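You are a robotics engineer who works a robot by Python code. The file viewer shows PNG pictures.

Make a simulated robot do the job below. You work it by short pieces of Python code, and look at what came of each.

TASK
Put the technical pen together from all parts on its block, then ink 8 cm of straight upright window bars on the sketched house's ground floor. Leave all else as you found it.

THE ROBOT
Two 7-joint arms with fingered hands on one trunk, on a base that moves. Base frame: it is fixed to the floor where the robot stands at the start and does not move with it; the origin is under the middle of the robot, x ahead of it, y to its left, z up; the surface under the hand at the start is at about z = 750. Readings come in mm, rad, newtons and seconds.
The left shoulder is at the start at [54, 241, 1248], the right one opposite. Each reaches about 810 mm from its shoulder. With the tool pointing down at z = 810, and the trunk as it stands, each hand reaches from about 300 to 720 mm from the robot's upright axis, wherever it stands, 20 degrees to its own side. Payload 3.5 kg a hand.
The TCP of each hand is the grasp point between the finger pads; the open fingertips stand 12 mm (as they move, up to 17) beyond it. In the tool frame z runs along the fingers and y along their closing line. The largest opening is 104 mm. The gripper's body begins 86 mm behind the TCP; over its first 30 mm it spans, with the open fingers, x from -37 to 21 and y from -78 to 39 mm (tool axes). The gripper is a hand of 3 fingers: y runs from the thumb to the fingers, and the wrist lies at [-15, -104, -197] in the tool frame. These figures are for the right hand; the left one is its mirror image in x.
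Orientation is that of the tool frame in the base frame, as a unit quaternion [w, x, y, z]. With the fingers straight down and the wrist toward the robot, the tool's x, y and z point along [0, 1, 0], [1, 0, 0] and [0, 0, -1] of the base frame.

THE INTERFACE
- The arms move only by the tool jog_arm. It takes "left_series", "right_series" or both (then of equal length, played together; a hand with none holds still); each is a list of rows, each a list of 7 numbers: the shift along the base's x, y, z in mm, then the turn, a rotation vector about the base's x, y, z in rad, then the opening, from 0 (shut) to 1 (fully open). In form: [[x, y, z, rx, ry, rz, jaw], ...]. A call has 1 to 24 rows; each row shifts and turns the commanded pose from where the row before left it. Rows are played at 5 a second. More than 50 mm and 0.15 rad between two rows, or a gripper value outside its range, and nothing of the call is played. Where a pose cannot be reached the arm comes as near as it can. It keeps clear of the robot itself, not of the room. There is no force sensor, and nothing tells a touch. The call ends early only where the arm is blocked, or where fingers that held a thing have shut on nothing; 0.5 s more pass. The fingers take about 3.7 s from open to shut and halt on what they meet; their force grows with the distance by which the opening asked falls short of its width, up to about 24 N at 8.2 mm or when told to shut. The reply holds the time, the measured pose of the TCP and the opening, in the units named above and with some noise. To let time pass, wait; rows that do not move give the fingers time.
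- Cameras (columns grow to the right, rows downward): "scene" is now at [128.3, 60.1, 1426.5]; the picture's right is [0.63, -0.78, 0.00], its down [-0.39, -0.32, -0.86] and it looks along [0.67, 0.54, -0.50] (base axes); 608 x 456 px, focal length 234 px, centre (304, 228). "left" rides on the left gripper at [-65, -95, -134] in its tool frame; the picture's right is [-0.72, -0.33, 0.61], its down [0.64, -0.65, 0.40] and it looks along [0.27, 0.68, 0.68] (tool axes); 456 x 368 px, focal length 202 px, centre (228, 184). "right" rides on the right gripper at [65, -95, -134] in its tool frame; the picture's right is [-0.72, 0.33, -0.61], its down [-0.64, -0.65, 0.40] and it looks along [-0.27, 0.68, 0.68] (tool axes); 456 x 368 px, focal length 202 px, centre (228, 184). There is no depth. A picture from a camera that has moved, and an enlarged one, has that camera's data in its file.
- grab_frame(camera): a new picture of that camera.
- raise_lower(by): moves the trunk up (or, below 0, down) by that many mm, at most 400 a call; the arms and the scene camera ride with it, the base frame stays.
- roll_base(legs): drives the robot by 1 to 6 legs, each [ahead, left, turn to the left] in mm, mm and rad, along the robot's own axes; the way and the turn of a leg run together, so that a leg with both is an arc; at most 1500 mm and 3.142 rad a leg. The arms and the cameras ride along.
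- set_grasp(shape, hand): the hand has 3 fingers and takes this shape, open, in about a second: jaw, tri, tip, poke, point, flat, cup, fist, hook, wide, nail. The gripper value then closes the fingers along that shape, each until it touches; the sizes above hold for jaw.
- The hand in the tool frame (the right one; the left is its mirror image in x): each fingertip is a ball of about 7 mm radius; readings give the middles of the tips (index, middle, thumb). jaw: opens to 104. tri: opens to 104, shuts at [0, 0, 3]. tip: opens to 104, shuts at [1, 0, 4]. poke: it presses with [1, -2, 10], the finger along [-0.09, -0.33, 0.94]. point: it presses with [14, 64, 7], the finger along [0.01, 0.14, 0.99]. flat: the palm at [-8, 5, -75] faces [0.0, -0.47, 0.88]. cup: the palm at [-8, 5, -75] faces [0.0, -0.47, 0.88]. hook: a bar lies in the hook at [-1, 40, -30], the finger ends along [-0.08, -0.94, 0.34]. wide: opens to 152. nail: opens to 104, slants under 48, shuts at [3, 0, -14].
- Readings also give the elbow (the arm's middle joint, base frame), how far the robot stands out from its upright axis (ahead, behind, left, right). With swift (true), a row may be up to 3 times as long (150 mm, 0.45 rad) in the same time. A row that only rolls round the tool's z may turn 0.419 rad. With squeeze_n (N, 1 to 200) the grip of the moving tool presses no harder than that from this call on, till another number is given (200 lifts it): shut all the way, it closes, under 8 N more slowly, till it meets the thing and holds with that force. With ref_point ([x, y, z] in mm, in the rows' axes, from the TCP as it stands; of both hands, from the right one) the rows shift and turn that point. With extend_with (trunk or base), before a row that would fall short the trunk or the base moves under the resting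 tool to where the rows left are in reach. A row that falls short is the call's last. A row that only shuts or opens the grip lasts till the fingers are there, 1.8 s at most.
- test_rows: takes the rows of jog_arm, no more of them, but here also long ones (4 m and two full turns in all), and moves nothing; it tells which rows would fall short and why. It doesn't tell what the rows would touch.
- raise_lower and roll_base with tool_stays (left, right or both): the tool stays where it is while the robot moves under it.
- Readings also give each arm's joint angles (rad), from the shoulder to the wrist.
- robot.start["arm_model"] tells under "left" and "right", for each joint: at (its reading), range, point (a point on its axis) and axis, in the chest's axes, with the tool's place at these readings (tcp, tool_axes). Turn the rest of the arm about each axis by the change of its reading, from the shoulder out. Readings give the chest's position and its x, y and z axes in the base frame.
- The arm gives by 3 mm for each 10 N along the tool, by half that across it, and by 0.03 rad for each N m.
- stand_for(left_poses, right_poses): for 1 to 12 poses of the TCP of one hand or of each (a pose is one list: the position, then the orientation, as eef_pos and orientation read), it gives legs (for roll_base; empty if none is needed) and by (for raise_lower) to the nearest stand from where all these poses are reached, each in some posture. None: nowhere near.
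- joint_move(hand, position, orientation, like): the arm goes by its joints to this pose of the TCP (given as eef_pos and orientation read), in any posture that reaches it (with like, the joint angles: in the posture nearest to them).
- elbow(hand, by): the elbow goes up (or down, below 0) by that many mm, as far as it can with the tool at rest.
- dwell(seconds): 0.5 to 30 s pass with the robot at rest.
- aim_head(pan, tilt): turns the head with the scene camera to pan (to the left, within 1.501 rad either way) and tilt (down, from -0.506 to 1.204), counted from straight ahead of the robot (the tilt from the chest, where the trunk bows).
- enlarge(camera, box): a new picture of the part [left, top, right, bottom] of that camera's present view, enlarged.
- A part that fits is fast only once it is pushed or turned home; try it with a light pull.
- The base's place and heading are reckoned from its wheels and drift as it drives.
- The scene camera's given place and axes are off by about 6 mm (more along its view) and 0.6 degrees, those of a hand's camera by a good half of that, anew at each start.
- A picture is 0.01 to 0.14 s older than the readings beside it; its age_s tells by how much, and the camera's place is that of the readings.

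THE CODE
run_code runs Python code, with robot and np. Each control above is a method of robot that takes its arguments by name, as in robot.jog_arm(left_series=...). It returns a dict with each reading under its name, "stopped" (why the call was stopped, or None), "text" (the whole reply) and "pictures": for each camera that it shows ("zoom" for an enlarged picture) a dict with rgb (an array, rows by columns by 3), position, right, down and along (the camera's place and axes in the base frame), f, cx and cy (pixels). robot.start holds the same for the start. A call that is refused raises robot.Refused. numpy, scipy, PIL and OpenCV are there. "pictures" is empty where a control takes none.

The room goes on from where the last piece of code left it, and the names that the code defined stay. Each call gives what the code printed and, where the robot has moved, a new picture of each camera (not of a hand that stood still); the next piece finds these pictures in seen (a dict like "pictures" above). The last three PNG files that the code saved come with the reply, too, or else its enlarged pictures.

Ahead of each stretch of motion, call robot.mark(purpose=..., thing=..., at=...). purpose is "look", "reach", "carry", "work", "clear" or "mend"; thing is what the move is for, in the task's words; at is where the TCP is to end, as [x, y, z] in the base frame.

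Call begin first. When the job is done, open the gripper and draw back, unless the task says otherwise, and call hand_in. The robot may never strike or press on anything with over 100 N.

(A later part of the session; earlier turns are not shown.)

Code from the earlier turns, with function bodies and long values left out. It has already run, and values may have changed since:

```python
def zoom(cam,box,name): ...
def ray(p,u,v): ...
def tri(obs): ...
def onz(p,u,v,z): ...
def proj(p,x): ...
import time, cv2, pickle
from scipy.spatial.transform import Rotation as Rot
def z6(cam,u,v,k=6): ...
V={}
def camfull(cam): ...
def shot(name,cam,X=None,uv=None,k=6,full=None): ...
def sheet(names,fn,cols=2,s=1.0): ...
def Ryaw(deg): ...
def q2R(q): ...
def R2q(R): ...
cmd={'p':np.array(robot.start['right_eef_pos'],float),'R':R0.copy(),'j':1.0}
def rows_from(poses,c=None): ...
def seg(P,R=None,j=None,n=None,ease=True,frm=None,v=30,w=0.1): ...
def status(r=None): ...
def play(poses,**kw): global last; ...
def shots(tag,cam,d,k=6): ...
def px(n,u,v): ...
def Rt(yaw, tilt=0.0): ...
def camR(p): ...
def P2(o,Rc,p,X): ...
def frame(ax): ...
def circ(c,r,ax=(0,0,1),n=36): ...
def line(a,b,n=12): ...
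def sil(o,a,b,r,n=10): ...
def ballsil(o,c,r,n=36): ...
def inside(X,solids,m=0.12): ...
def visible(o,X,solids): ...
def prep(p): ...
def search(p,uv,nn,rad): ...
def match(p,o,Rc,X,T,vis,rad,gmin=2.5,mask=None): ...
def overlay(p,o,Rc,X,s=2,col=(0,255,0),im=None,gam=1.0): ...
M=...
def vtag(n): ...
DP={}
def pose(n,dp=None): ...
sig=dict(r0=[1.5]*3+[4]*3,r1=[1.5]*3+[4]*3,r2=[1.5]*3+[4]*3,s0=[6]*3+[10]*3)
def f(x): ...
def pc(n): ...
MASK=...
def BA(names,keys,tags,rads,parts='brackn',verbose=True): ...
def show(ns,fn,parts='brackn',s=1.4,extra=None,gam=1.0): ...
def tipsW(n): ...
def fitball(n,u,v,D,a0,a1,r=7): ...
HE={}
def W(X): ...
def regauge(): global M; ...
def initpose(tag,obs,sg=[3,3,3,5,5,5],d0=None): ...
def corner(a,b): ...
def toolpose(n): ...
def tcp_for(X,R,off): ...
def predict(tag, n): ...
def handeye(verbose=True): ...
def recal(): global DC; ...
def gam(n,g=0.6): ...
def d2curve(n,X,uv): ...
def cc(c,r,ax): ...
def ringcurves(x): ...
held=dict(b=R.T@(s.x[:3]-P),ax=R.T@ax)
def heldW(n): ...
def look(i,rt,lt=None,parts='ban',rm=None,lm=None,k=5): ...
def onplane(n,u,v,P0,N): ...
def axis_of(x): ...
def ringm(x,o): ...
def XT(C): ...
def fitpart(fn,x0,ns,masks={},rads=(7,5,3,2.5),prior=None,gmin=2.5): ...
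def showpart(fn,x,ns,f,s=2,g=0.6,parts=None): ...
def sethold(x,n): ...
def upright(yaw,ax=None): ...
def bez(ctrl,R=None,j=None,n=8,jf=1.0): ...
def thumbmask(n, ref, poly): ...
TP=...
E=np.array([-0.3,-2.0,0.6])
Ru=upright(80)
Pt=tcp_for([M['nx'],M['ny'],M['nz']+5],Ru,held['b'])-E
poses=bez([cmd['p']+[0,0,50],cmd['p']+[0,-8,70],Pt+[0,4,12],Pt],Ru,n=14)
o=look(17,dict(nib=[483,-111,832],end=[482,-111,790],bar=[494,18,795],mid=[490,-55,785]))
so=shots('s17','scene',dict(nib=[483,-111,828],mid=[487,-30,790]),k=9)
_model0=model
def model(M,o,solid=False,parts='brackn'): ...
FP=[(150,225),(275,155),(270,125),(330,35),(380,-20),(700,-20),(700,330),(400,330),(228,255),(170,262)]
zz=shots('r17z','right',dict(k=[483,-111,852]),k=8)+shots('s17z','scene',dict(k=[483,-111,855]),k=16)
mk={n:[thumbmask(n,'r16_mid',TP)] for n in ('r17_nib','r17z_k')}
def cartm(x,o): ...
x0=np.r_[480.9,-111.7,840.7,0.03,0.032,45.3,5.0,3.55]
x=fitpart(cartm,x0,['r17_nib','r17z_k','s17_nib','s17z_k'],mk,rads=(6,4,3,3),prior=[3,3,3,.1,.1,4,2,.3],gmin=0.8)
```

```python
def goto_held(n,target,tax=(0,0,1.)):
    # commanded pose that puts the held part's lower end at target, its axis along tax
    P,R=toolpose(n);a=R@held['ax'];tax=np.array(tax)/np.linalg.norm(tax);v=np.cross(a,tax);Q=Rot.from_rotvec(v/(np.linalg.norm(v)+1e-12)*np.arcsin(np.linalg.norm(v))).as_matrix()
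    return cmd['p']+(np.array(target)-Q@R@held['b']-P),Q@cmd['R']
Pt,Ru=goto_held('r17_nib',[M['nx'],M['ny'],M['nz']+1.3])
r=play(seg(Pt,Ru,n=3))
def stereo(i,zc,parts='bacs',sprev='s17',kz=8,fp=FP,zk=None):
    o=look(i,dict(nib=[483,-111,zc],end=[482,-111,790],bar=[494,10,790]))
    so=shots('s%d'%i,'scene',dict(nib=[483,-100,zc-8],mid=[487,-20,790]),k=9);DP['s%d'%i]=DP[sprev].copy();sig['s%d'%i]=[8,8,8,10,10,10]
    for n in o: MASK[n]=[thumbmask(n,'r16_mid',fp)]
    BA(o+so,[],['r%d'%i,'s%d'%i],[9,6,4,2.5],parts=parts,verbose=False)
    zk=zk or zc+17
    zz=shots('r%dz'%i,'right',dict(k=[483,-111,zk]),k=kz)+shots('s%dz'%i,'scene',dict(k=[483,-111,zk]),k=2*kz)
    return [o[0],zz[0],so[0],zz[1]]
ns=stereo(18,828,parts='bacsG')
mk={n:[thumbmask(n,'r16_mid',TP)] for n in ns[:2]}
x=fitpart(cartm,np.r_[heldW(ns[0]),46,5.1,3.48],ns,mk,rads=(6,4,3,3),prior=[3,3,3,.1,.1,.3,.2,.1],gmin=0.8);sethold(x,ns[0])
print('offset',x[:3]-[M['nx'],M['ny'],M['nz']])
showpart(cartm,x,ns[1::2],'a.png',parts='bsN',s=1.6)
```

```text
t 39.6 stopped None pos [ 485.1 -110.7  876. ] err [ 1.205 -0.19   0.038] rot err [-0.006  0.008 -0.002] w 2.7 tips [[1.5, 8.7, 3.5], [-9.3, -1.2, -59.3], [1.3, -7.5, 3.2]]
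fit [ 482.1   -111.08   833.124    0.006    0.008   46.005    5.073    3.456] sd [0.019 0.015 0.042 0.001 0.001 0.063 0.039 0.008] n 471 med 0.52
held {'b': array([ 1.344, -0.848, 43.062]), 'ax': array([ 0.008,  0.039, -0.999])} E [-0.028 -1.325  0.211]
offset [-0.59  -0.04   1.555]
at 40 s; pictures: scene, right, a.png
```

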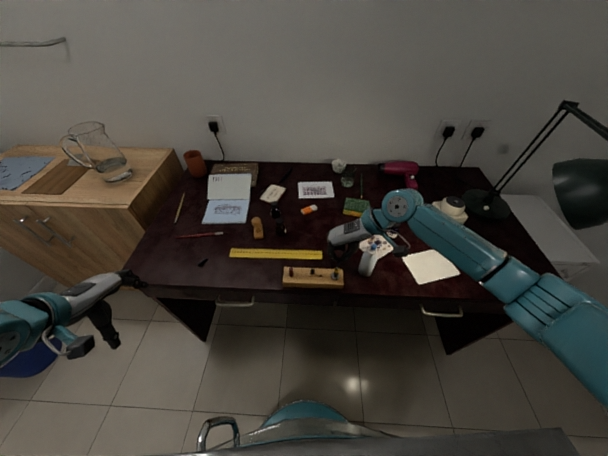

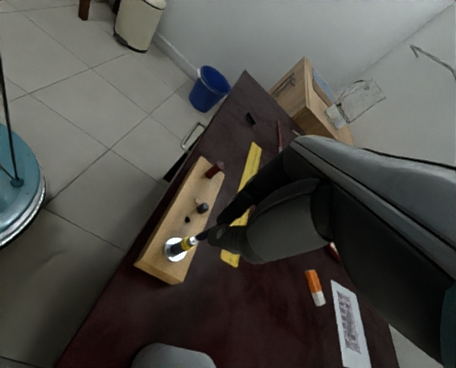

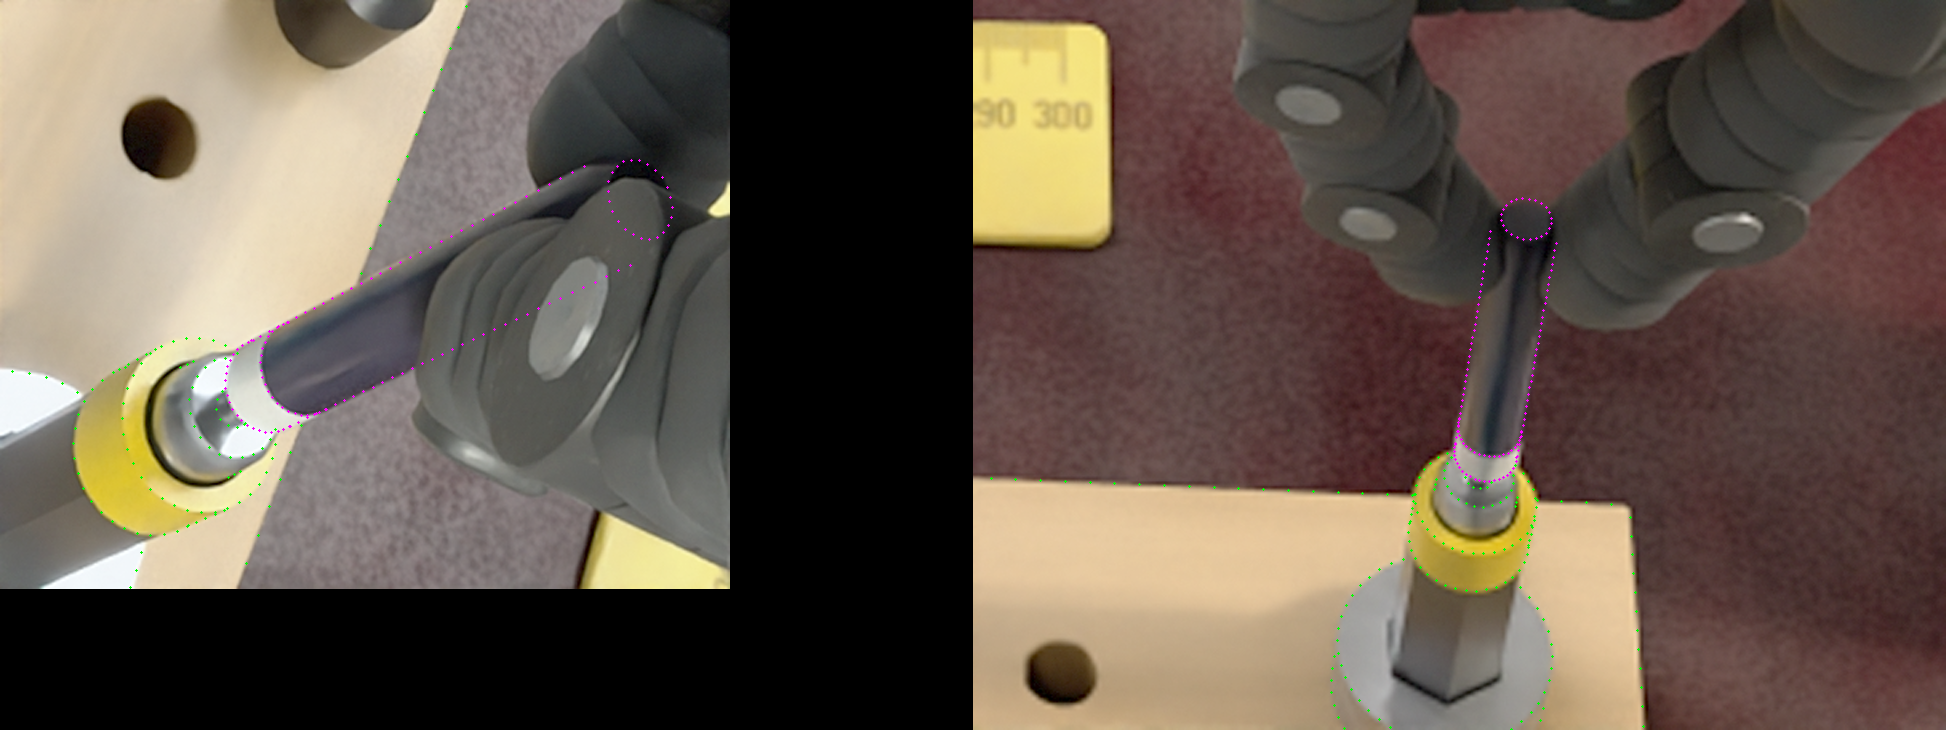

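```python
robot.mark(purpose="work", thing="ink cartridge: push it onto the nib section", at=[484,-112,867])
P0=cmd['p'].copy()+[0.55,0.03,0]
r=play([(P0+[0,0,-dz],Ru,0.0) for dz in (0.6,1.8,3.1,4.5,5.9)],squeeze_n=14)
ns=stereo(19,826,parts='bacs',sprev='s18')
mk={n:[thumbmask(n,'r16_mid',TP)] for n in ns[:2]}
x=fitpart(cartm,np.r_[heldW(ns[0]),46,5.1,3.48],ns,mk,rads=(8,6,4,3,3),prior=[3,3,3,.1,.1,.3,.2,.1],gmin=0.8);sethold(x,ns[0])
print('offset from seat',x[:3]-[M['nx'],M['ny'],M['pz']])
showpart(cartm,x,ns[1::2],'a.png',parts='bsN',s=1.6)
```

```text
t 41.1 stopped None pos [ 485.2 -111.9  873.2] err [ 0.755 -1.42   3.138] rot err [-0.004  0.006 -0.004] w 1.8 tips [[2.3, 8.0, 4.8], [-9.0, -2.9, -59.7], [1.3, -7.5, 3.2]]
fit [ 482.614 -112.864  831.207    0.009    0.038   46.048    5.133    3.452] sd [0.018 0.014 0.04  0.001 0.001 0.058 0.036 0.008] n 483 med 0.5
held {'b': array([ 1.867, -1.882, 42.151]), 'ax': array([ 0.007,  0.069, -0.998])} E [ 0.528 -2.221  3.314]
offset from seat [-0.076 -1.823  3.854]
at 41 s; pictures: scene, a.png
```

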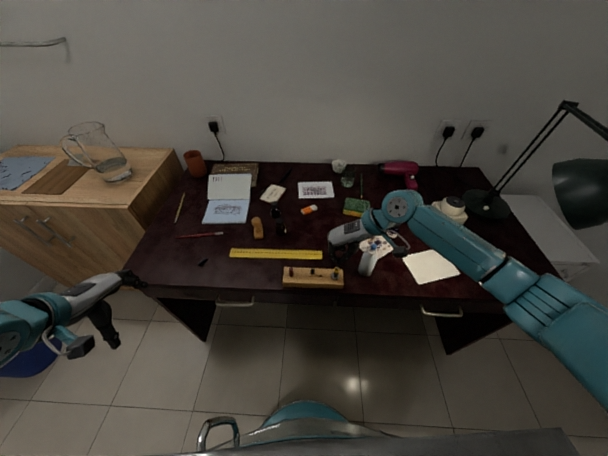

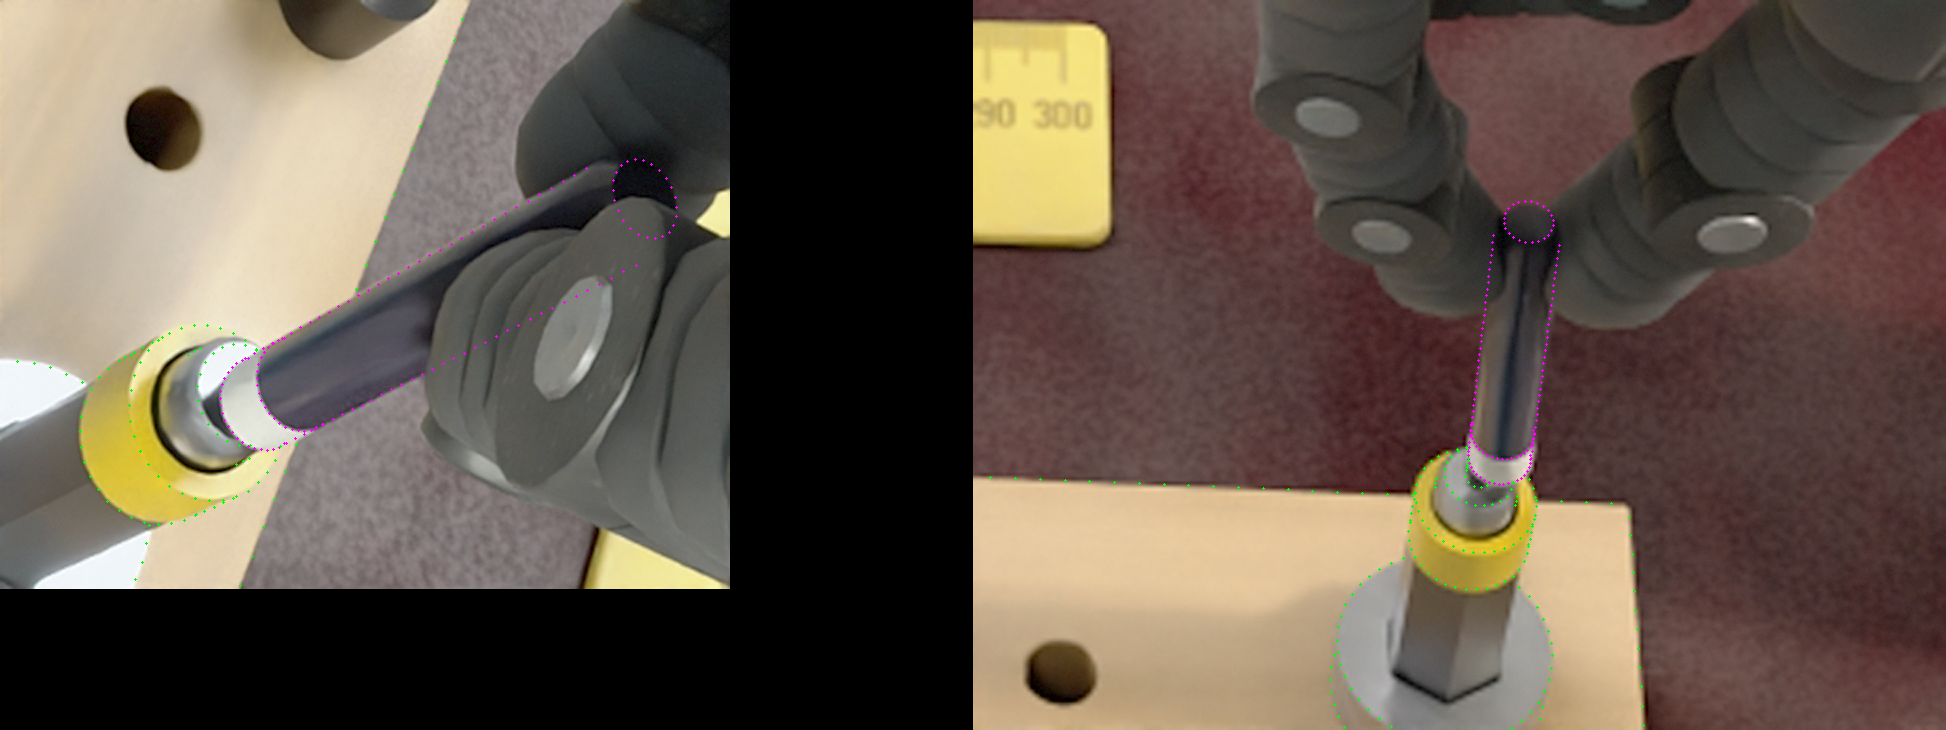

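```python
robot.mark(purpose="mend", thing="ink cartridge: centre it on the nipple", at=[484,-112,874])
P0=cmd['p'].copy()
Q=Rot.from_rotvec([0.033,-0.006,0]).as_matrix()
r=play([(P0+[0,0,2.5],Ru,0.0),(P0+[0,0,4.6],Ru,0.0),(P0+[-0.1,-0.3,4.8],Q@Ru,0.0)]);Ru=cmd['R']
def meas_cart(i,prev,ref='nz'):
    global ns,x
    ns=stereo(i,826,parts='bacs',sprev='s%d'%prev)
    mk={n:[thumbmask(n,'r16_mid',TP)] for n in ns[:2]}
    x=fitpart(cartm,np.r_[heldW(ns[0]),46,5.1,3.48],ns,mk,rads=(8,6,4,3,3),prior=[3,3,3,.1,.1,.3,.2,.1],gmin=0.8);sethold(x,ns[0])
    print('offset from',ref,x[:3]-[M['nx'],M['ny'],M[ref]])
    showpart(cartm,x,ns[1::2],'a.png',parts='bsN',s=1.6)
meas_cart(20,19)
```

```text
t 42.2 stopped None pos [ 484.5 -111.9  875.9] err [ 0.155 -1.12   1.038] rot err [ 0.003  0.    -0.004] w 0.0 tips [[1.2, 8.8, 3.0], [-9.0, -2.9, -59.7], [1.3, -7.5, 3.2]]
fit [ 482.693 -112.08   832.739    0.       0.011   45.954    5.161    3.464] sd [0.019 0.015 0.044 0.001 0.001 0.067 0.04  0.007] n 485 med 0.5
held {'b': array([ 1.642, -2.519, 43.41 ]), 'ax': array([ 0.008,  0.081, -0.997])} E [ 0.162 -2.157  1.345]
offset from nz [ 0.003 -1.04   1.169]
at 42 s; pictures: scene, a.png
```

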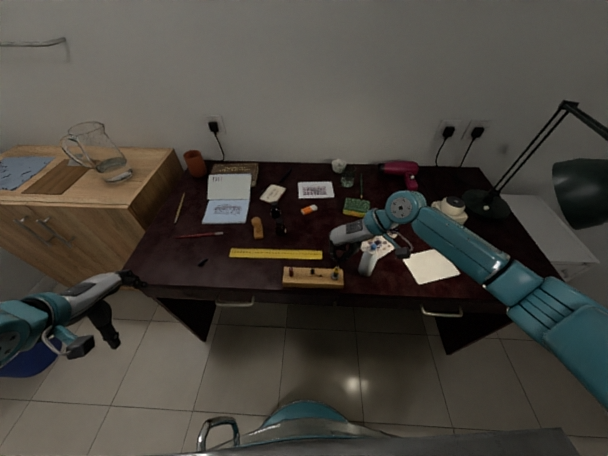

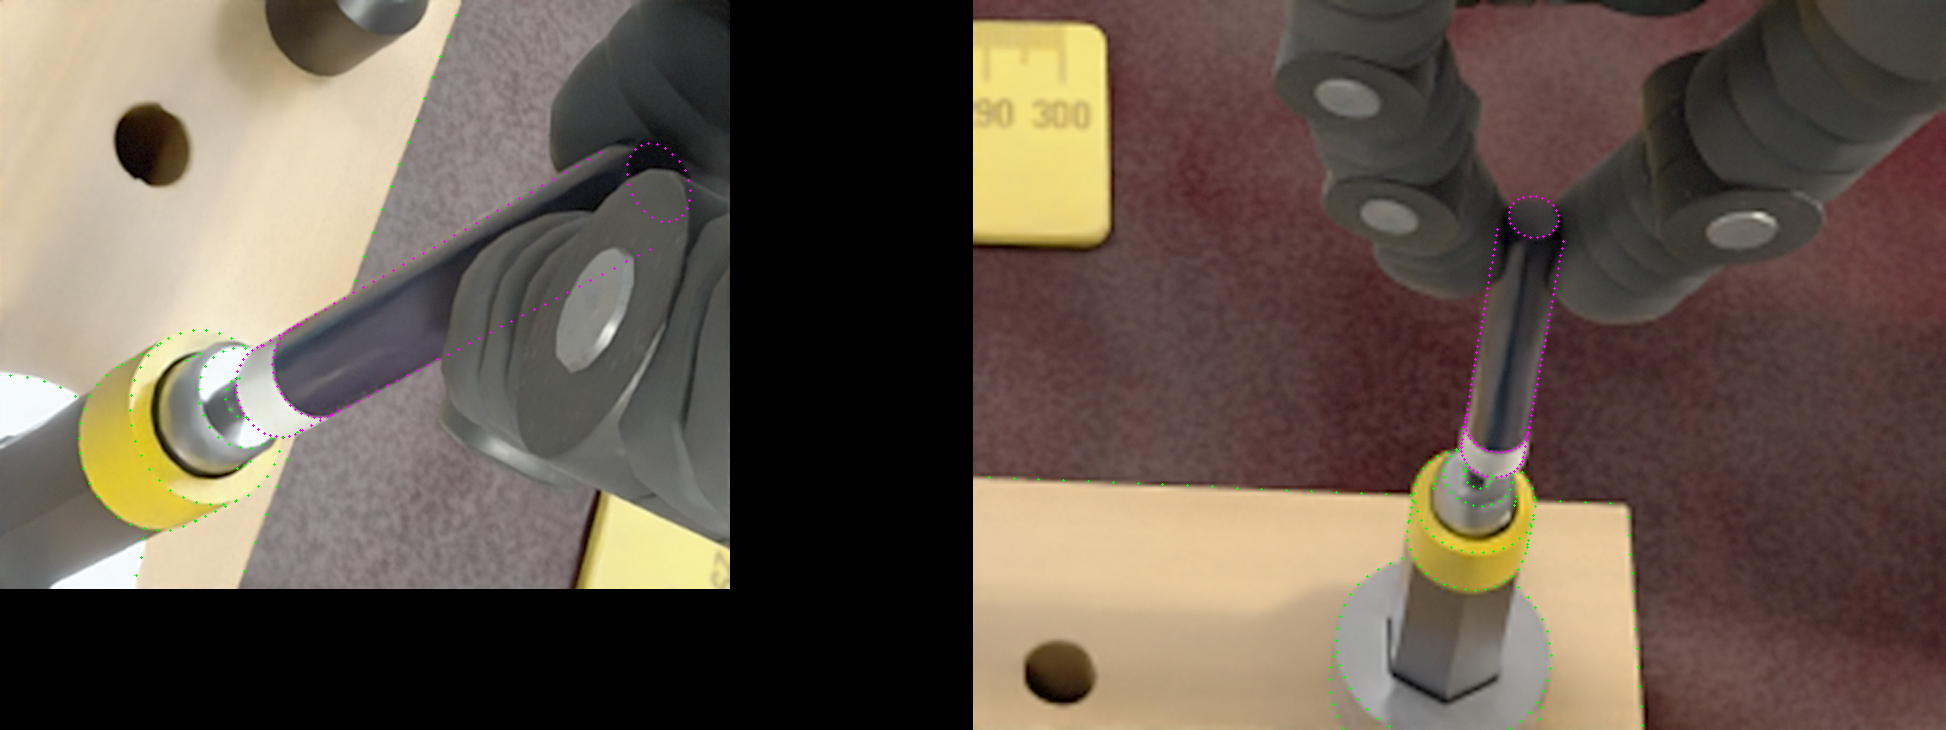

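```python
def cartmask(n,x,fn=None,grow=3):
    o,Rc=pose(n);X,_=XT((fn or cartm)(x,o)[0]);q=P2(o,Rc,V[n],X).astype(np.float32);h=cv2.convexHull(q)[:,0];c=h.mean(0)
    return [tuple(v) for v in cv2.convexHull(np.vstack([h+d for d in ((grow,0),(-grow,0),(0,grow),(0,-grow))]).astype(np.float32))[:,0]]
def nibm(x,o):
    # x: axis point at the spigot top, tilt
    a=axis_of(x);A=lambda z:x[:3]+a*(z-M['pz']);m=M
    u,w,_=frame(a);Hx=[m['hR']*(u*np.cos(x[5]+i*np.pi/3)+w*np.sin(x[5]+i*np.pi/3)) for i in range(6)]
    C=[circ(A(m['pz']),m['pt'],a,30),circ(A(m['pc']),m['pr'],a,30)]+sil(o,A(m['hz']+8.1),A(m['pc']),m['pr'],5)+[line(A(m['sz']+1)+h,A(m['hz']-1)+h,14) for h in Hx]
    return C,[(A(m['sz']),A(m['hz']),6.1,6.1),(A(m['hz']),A(m['hz']+8.07),6.9,6.9),(A(m['hz']),A(m['pc']),m['pr'],m['pr']),(A(m['pc']),A(m['pz']),m['pr'],m['pt'])]
mk={n:[cartmask(n,x)] for n in ns}
xn=fitpart(nibm,[M['nx'],M['ny'],M['pz'],0,0,M['ha']],ns,mk,rads=(5,4,3),prior=[1,1,.3,.02,.02,.05]);print(xn[:3]-[M['nx'],M['ny'],M['pz']])
showpart(nibm,xn,ns[1::2],'a.png',s=1.6)
```

```text
fit [ 482.684 -110.856  827.297   -0.002    0.002   -0.104] sd [0.023 0.019 0.05  0.001 0.001 0.003] n 367 med 0.55
[-0.006  0.185 -0.056]
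at 42 s; pictures: a.png
```

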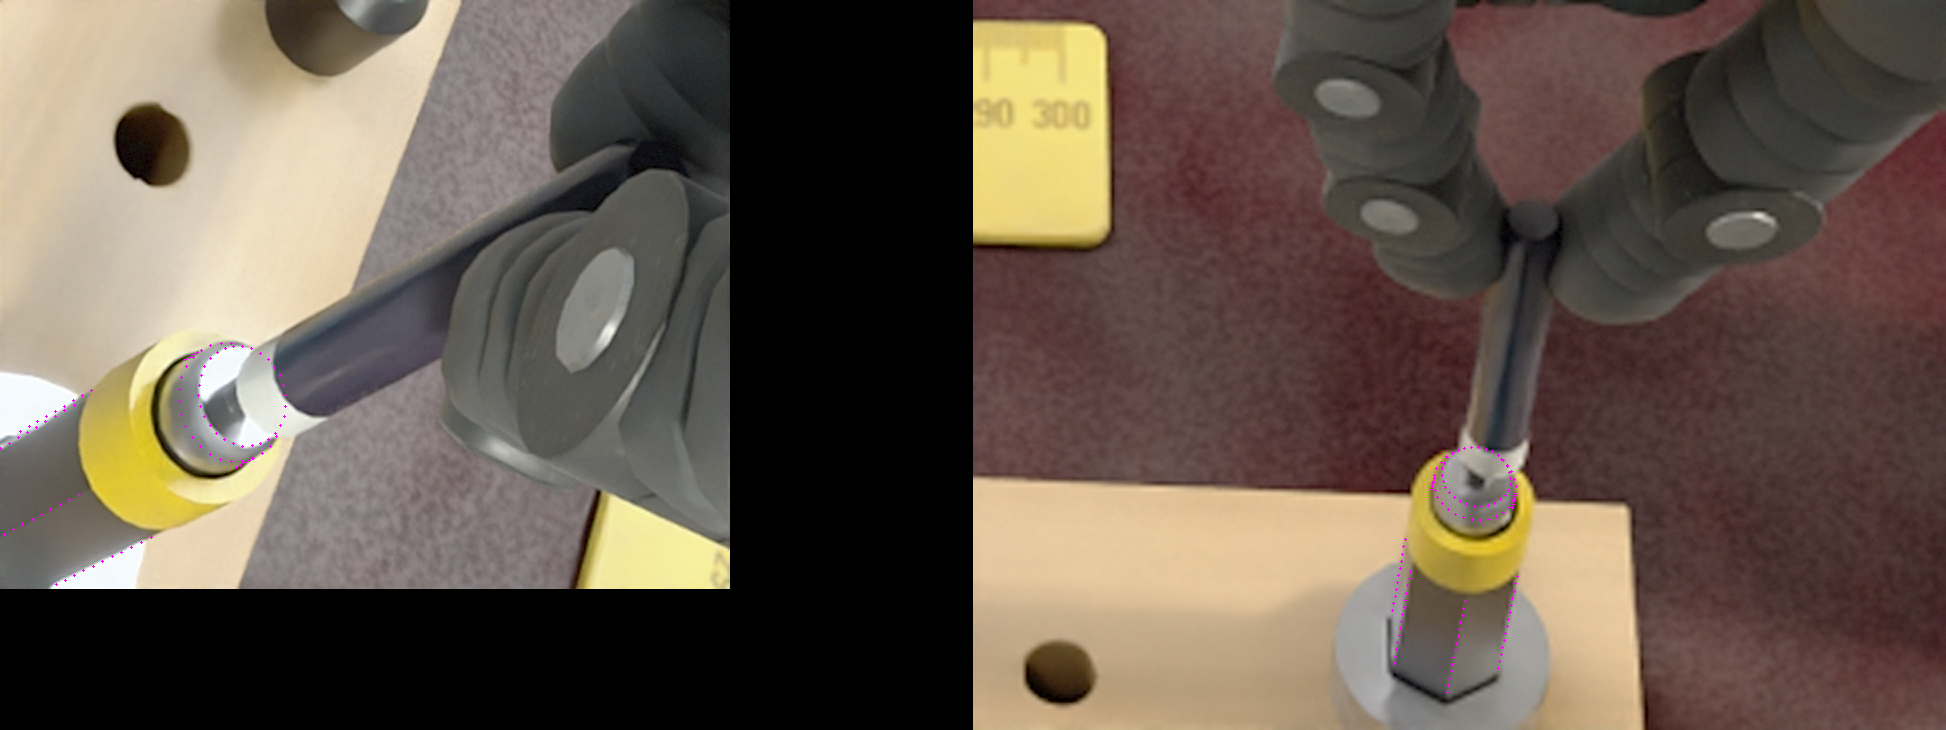

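```python
M['nx'],M['ny']=482.68,-110.86
P0=cmd['p'].copy()
r=play([(P0+[0,1.1,-0.2],Ru,0.0),(P0+[0,1.1,-0.8],Ru,0.0)])
meas_cart(21,20)
```

```text
t 42.7 stopped None pos [ 485.1 -111.3  874.9] err [ 0.755 -1.62   0.838] rot err [ 0.001  0.003 -0.004] w 0.0 tips [[0.9, 8.7, 6.3], [-9.0, -2.9, -59.7], [1.3, -7.5, 3.2]]
fit [ 482.945 -110.86   831.836   -0.       0.011   46.047    5.081    3.462] sd [0.019 0.016 0.042 0.001 0.001 0.062 0.037 0.008] n 486 med 0.5
held {'b': array([ 1.586, -2.41 , 43.5  ]), 'ax': array([ 0.009,  0.079, -0.997])} E [ 0.35  -2.102  1.325]
offset from nz [0.265 0.    0.266]
at 43 s; pictures: scene, a.png
```

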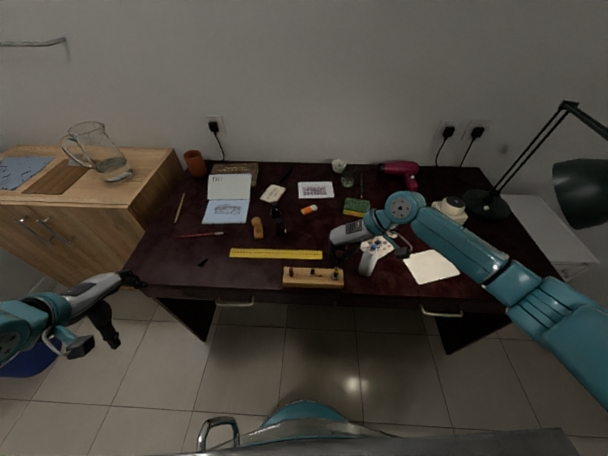

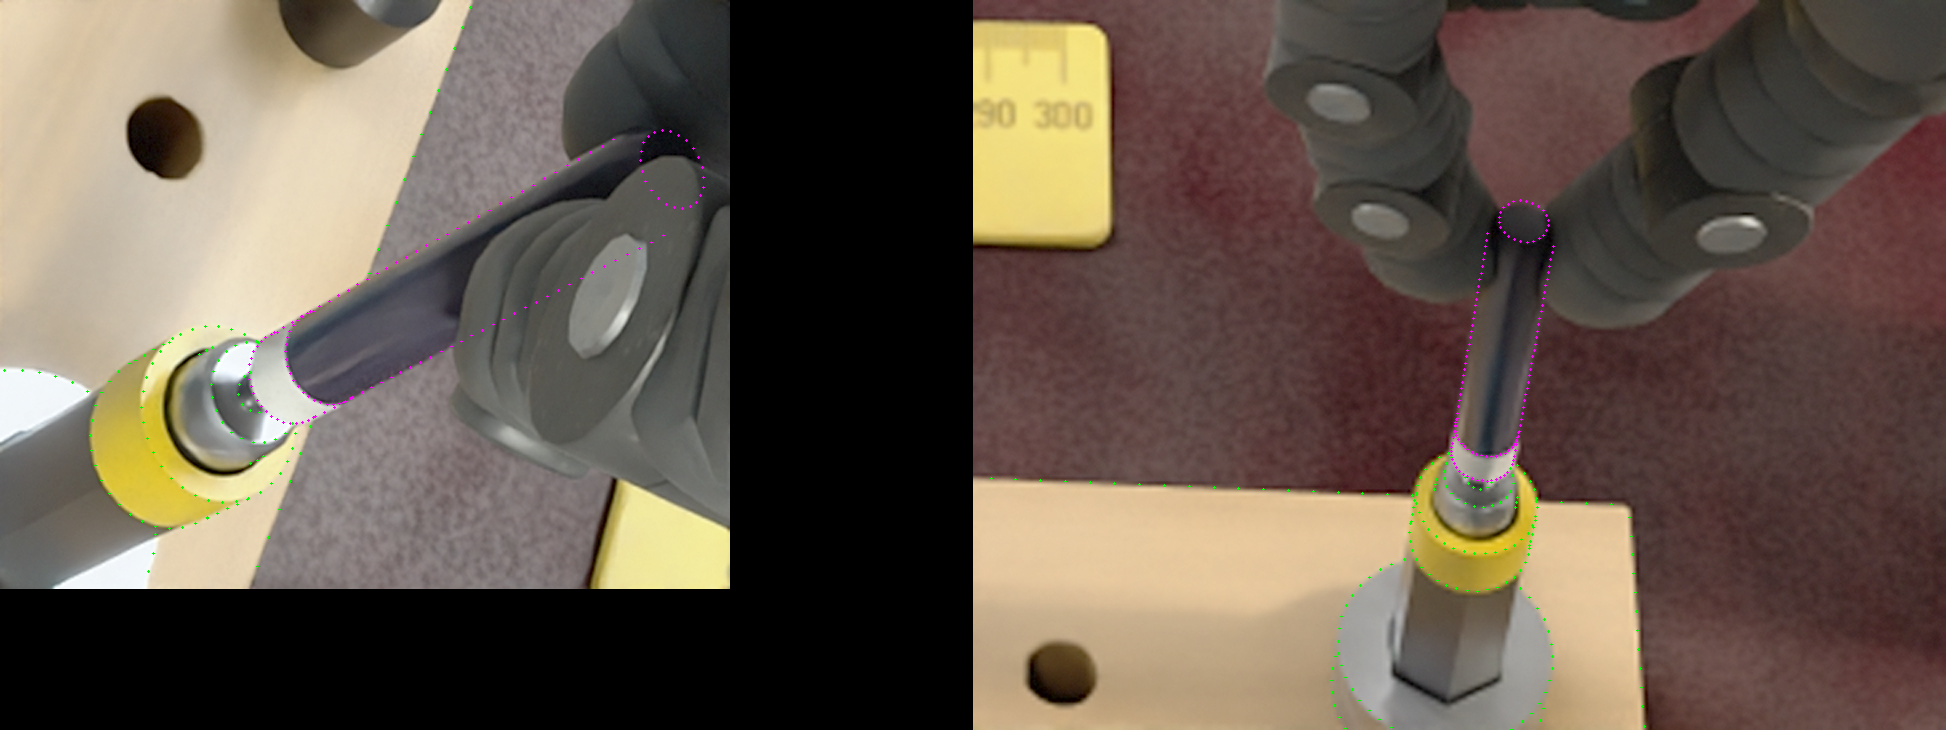

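```python
robot.mark(purpose="work", thing="ink cartridge: push it onto the nib section", at=[484,-112,867])
P0=cmd['p'].copy()+[-0.2,0,0]
r=play([(P0+[0,0,-dz],Ru,0.0) for dz in (1,2.2,3.5,4.8)])
meas_cart(22,21,'pz')
```

```text
t 43.7 stopped None pos [ 483.9 -111.   871.2] err [-0.245 -1.32   1.938] rot err [ 0.003  0.002 -0.004] w 0.0 tips [[0.9, 8.7, 6.3], [-9.0, -2.9, -59.7], [1.3, -7.5, 3.2]]
fit [ 482.413 -110.867  828.065   -0.012    0.018   45.981    5.076    3.467] sd [0.017 0.014 0.036 0.001 0.001 0.06  0.033 0.007] n 480 med 0.48
held {'b': array([ 1.062, -2.541, 43.002]), 'ax': array([ 0.023,  0.086, -0.996])} E [-0.43  -1.883  1.867]
offset from pz [-0.267 -0.007  0.712]
at 44 s; pictures: scene, right, a.png
```

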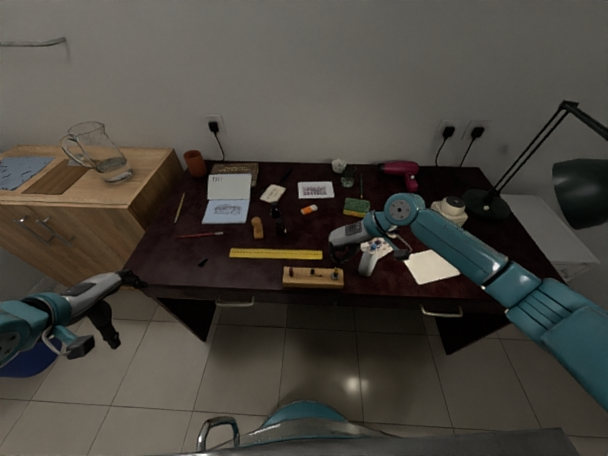

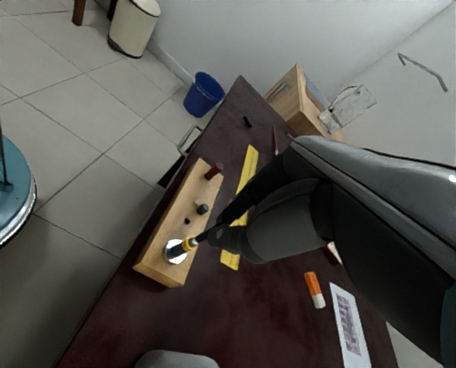

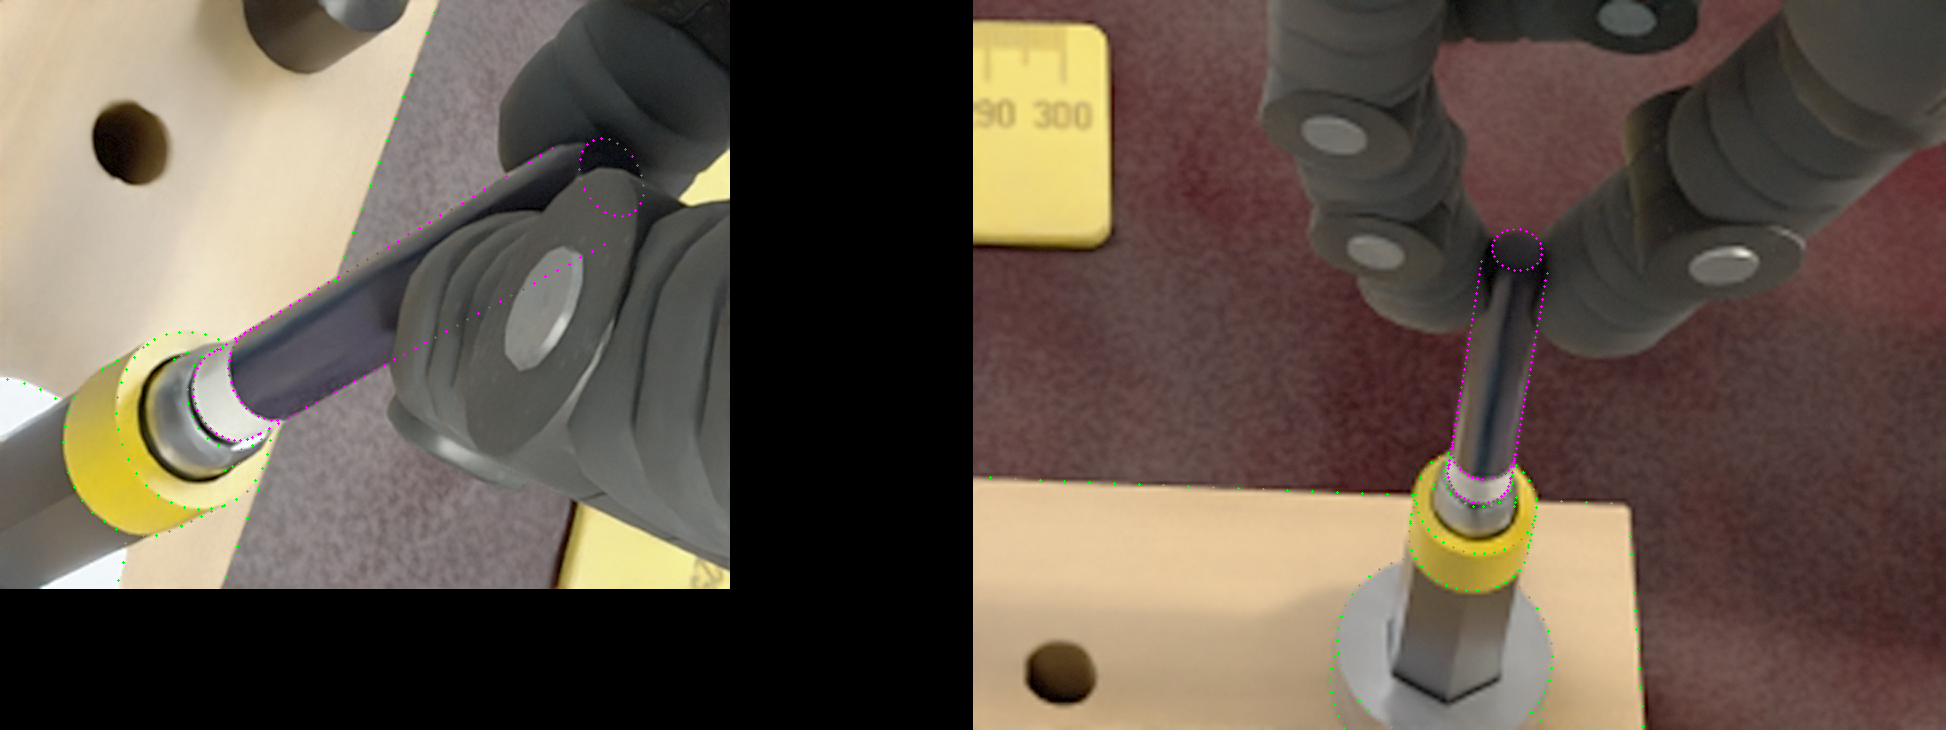

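```python
Pseat=cmd['p'].copy()
r=play([(Pseat+np.array([0.7,-0.5,-3.6])*s_,Ru,0.0) for s_ in (0.3,0.6,0.85,1)])
meas_cart(23,22,'pz')
```

```text
t 44.8 stopped None pos [ 485.1 -111.3  869.7] err [ 0.255 -1.12   4.038] rot err [ 0.003  0.002 -0.004] w 0.9 tips [[1.0, 8.0, 4.9], [-9.0, -2.9, -59.7], [1.3, -7.5, 3.2]]
fit [ 482.719 -110.747  827.244    0.       0.004   46.035    5.013    3.451] sd [0.017 0.015 0.039 0.001 0.001 0.058 0.037 0.007] n 487 med 0.5
held {'b': array([ 2.31 , -2.237, 41.724]), 'ax': array([ 0.007,  0.075, -0.997])} E [ 0.273 -1.742  3.345]
offset from pz [ 0.039  0.113 -0.109]
at 45 s; pictures: scene, a.png
```

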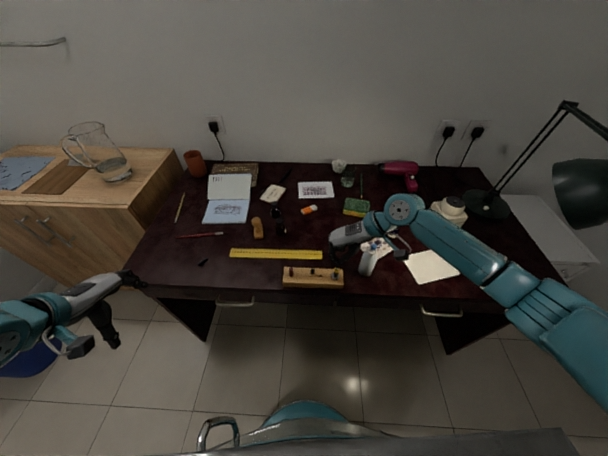

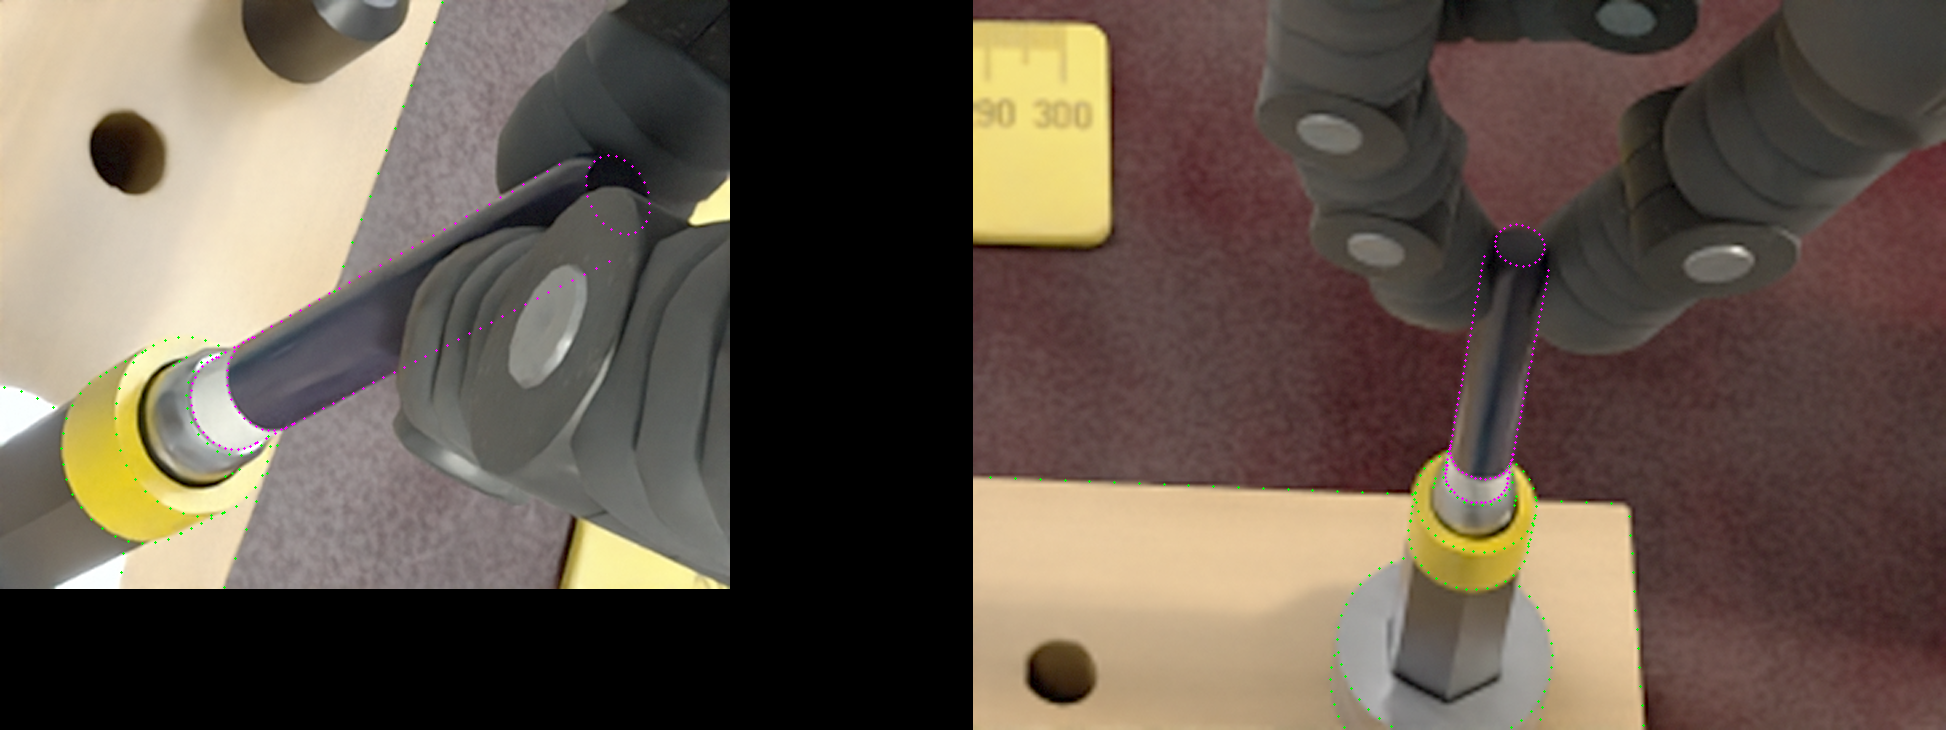

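```python
Ppress=cmd['p'].copy()
r=play([(Ppress+[0,0,dz],Ru,0.0) for dz in (2,4.2,6.2)])
meas_cart(24,23,'pz')
```

```text
t 45.7 stopped None pos [ 485.  -110.3  871.4] err [ 0.155 -0.12  -0.462] rot err [ 0.001  0.003 -0.004] w 0.9 tips [[1.0, 8.0, 4.9], [-9.0, -2.9, -59.7], [1.3, -7.5, 3.2]]
fit [ 482.24  -110.654  828.816   -0.007   -0.002   46.038    5.038    3.458] sd [0.017 0.015 0.038 0.001 0.001 0.061 0.035 0.007] n 482 med 0.49
held {'b': array([ 1.819, -2.042, 42.864]), 'ax': array([ 0.014,  0.066, -0.998])} E [-0.658 -1.756 -0.158]
offset from pz [-0.44   0.206  1.463]
at 46 s; pictures: scene, a.png
```

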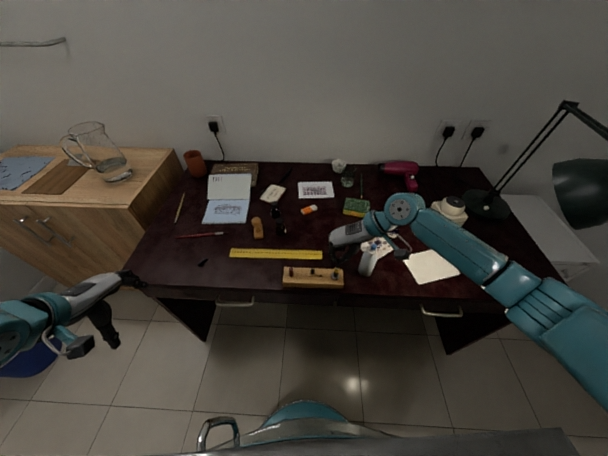

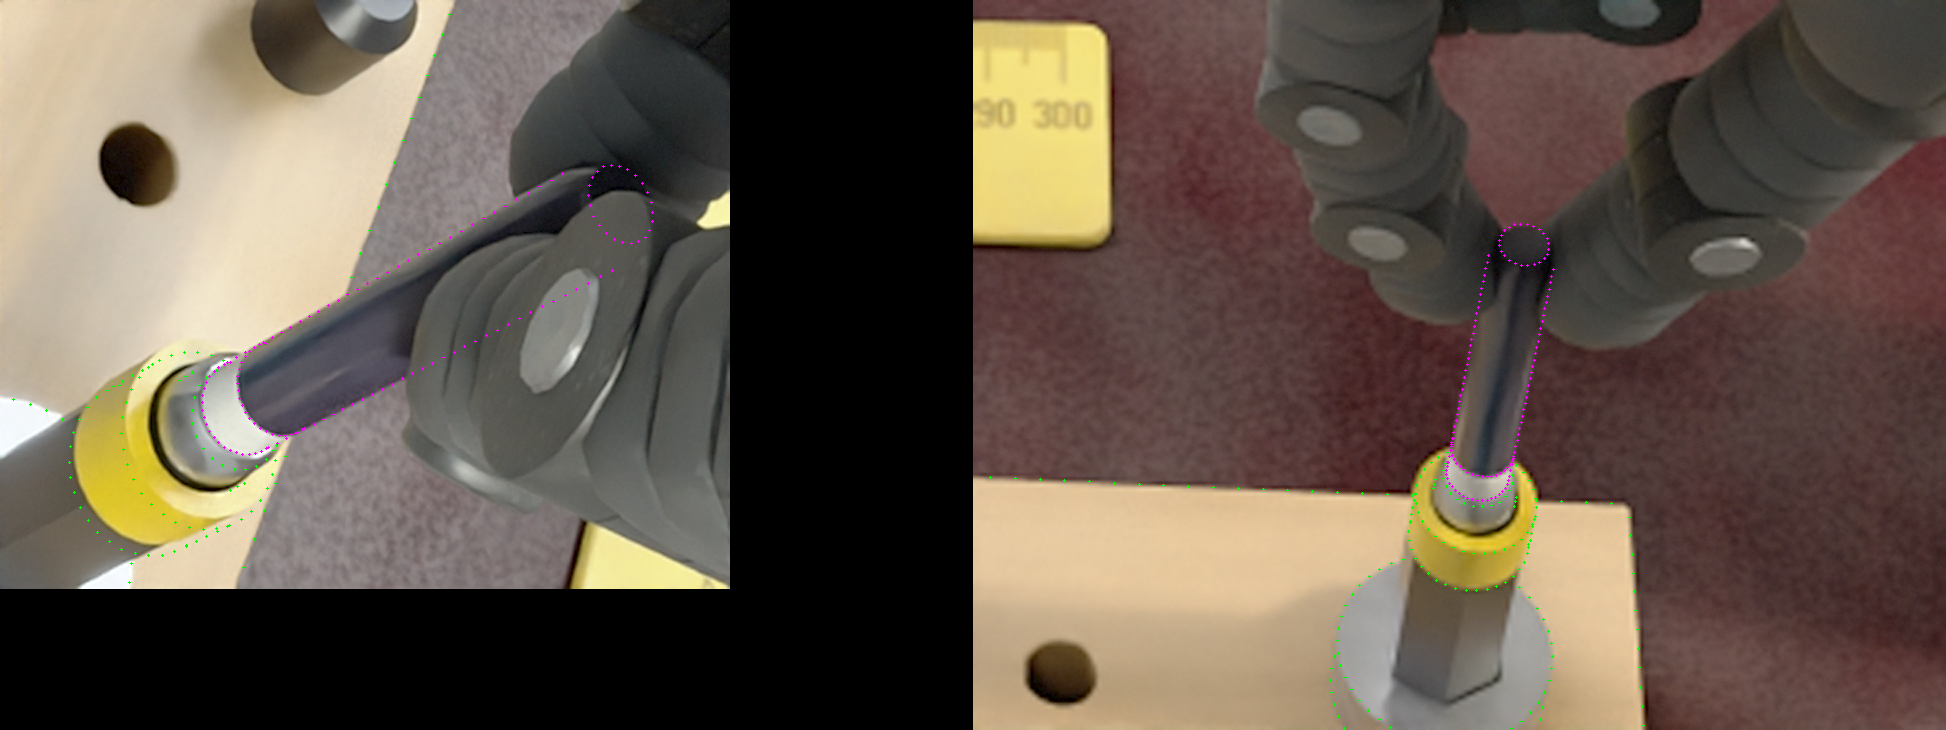

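```python
P1=Ppress+[0,0,3.0]
r=play([(Ppress+[0,0,4.4],Ru,0.0),(P1,Ru,0.0),(P1,Ru,0.2)])
robot.mark(purpose="reach", thing="red barrel", at=[496,20,807])
E=np.array([0.0,-1.9,0.7]);HE['e']=E.copy()
Rb=Rt(85,0)
Pg=tcp_for([M['ax'],M['ay'],803.5],Rb,[1.0,0.0,3.5])-E
poses=bez([P1+[0,0,35],P1+[0,0,40],Pg+[0,0,80],Pg+[0,0,45],Pg+[0,0,8]],Rb,0.27,n=13,jf=0.3)
for P_,R_,_ in poses: print(P_.round(1),end=' ')
r=play(poses)
o=look(25,dict(bar=[495,20,803],end=[490,30,780],mid=[490,-45,785],nib=[483,-111,800]),dict(bar=[495,20,800]))
show([o[0],o[2],o[3],o[4]],'a.png',parts='bacs',gam=0.6)
```

```text
t 47.5 stopped None pos [ 485.2 -111.1  869.4] err [ 0.355 -0.92   0.738] rot err [ 0.001  0.003 -0.004] w 19.2 tips [[0.0, 17.0, 3.8], [-7.7, -3.9, -49.6], [0.7, -18.3, 3.4]]
[ 484.9 -110.1  876.2] [ 485.  -108.7  884.2] [ 485.4 -104.1  890.9] [486.3 -94.  894.8] [487.7 -77.6 895. ] [489.7 -55.9 891.1] [491.8 -32.2 883.5] [493.7 -10.5 872.8] [495.2   6.  860.1] [496.1  16.1 846.8] [496.5  20.7 834. ] [496.6  22.  822.9] [496.6  22.1 814.3] t 50.4 stopped None pos [496.1  20.  814.2] err [-0.491 -2.115 -0.1  ] rot err [ 0.004  0.008 -0.005] w 26.4 tips [[-0.3, 21.5, 3.7], [-8.0, -4.2, -48.5], [-0.4, -23.1, 2.7]]
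out nib [104.756 456.048]
Traceback (most recent call last):
  File "code57", line 12, in <module>
    show([o[0],o[2],o[3],o[4]],'a.png',parts='bacs',gam=0.6)
                         ~^^^
IndexError: list index out of range
at 50 s; pictures: scene, right, 282_zoom.png, 283_zoom.png, 285_zoom.png
```

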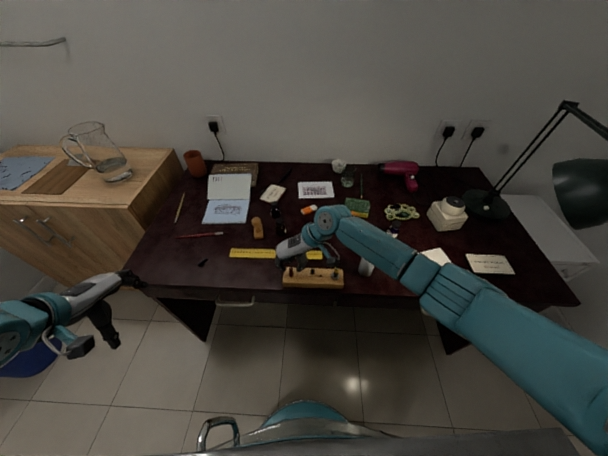

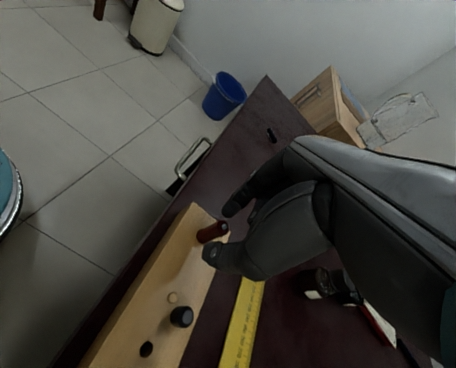

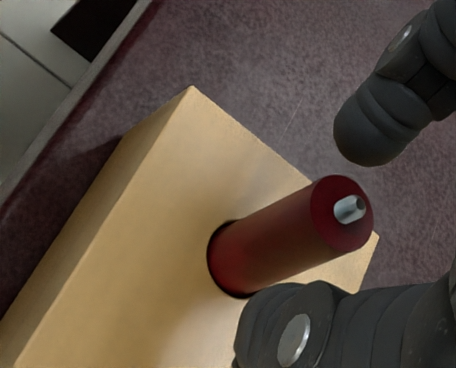

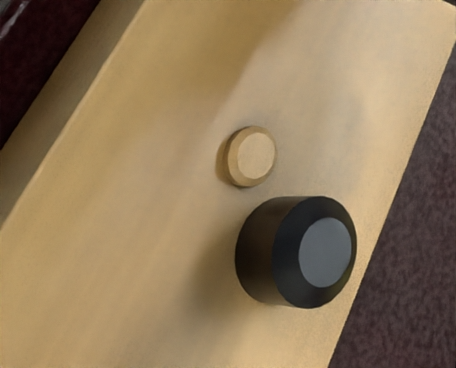

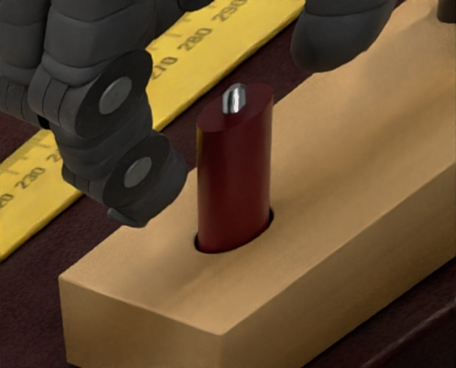

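```python
BA(o,[],['r25','l25'],[10,7,5,3],parts='bac')
P,R=toolpose('r25_bar');print('E',P-cmd['p'],'barrel in tool',R.T@(np.array([M['ax'],M['ay'],803.5])-P))
so=shots('s25','scene',dict(nib=[483,-100,830],bar=[490,0,800]),k=9);DP['s25']=DP['s24'].copy()
showpart(cartm,np.r_[M['nx'],M['ny'],M['pz'],0,0,46,5.1,3.48],so,'a.png',s=1.2,parts='basG')
```

```text
10 554 0.4926722432958496
7 563 0.267226844120618
5 561 0.2577379021074972
3 559 0.25145321014027944
E [-1.375 -3.128  0.091] barrel in tool [-0.358  1.269 10.897]
at 50 s; pictures: a.png
```

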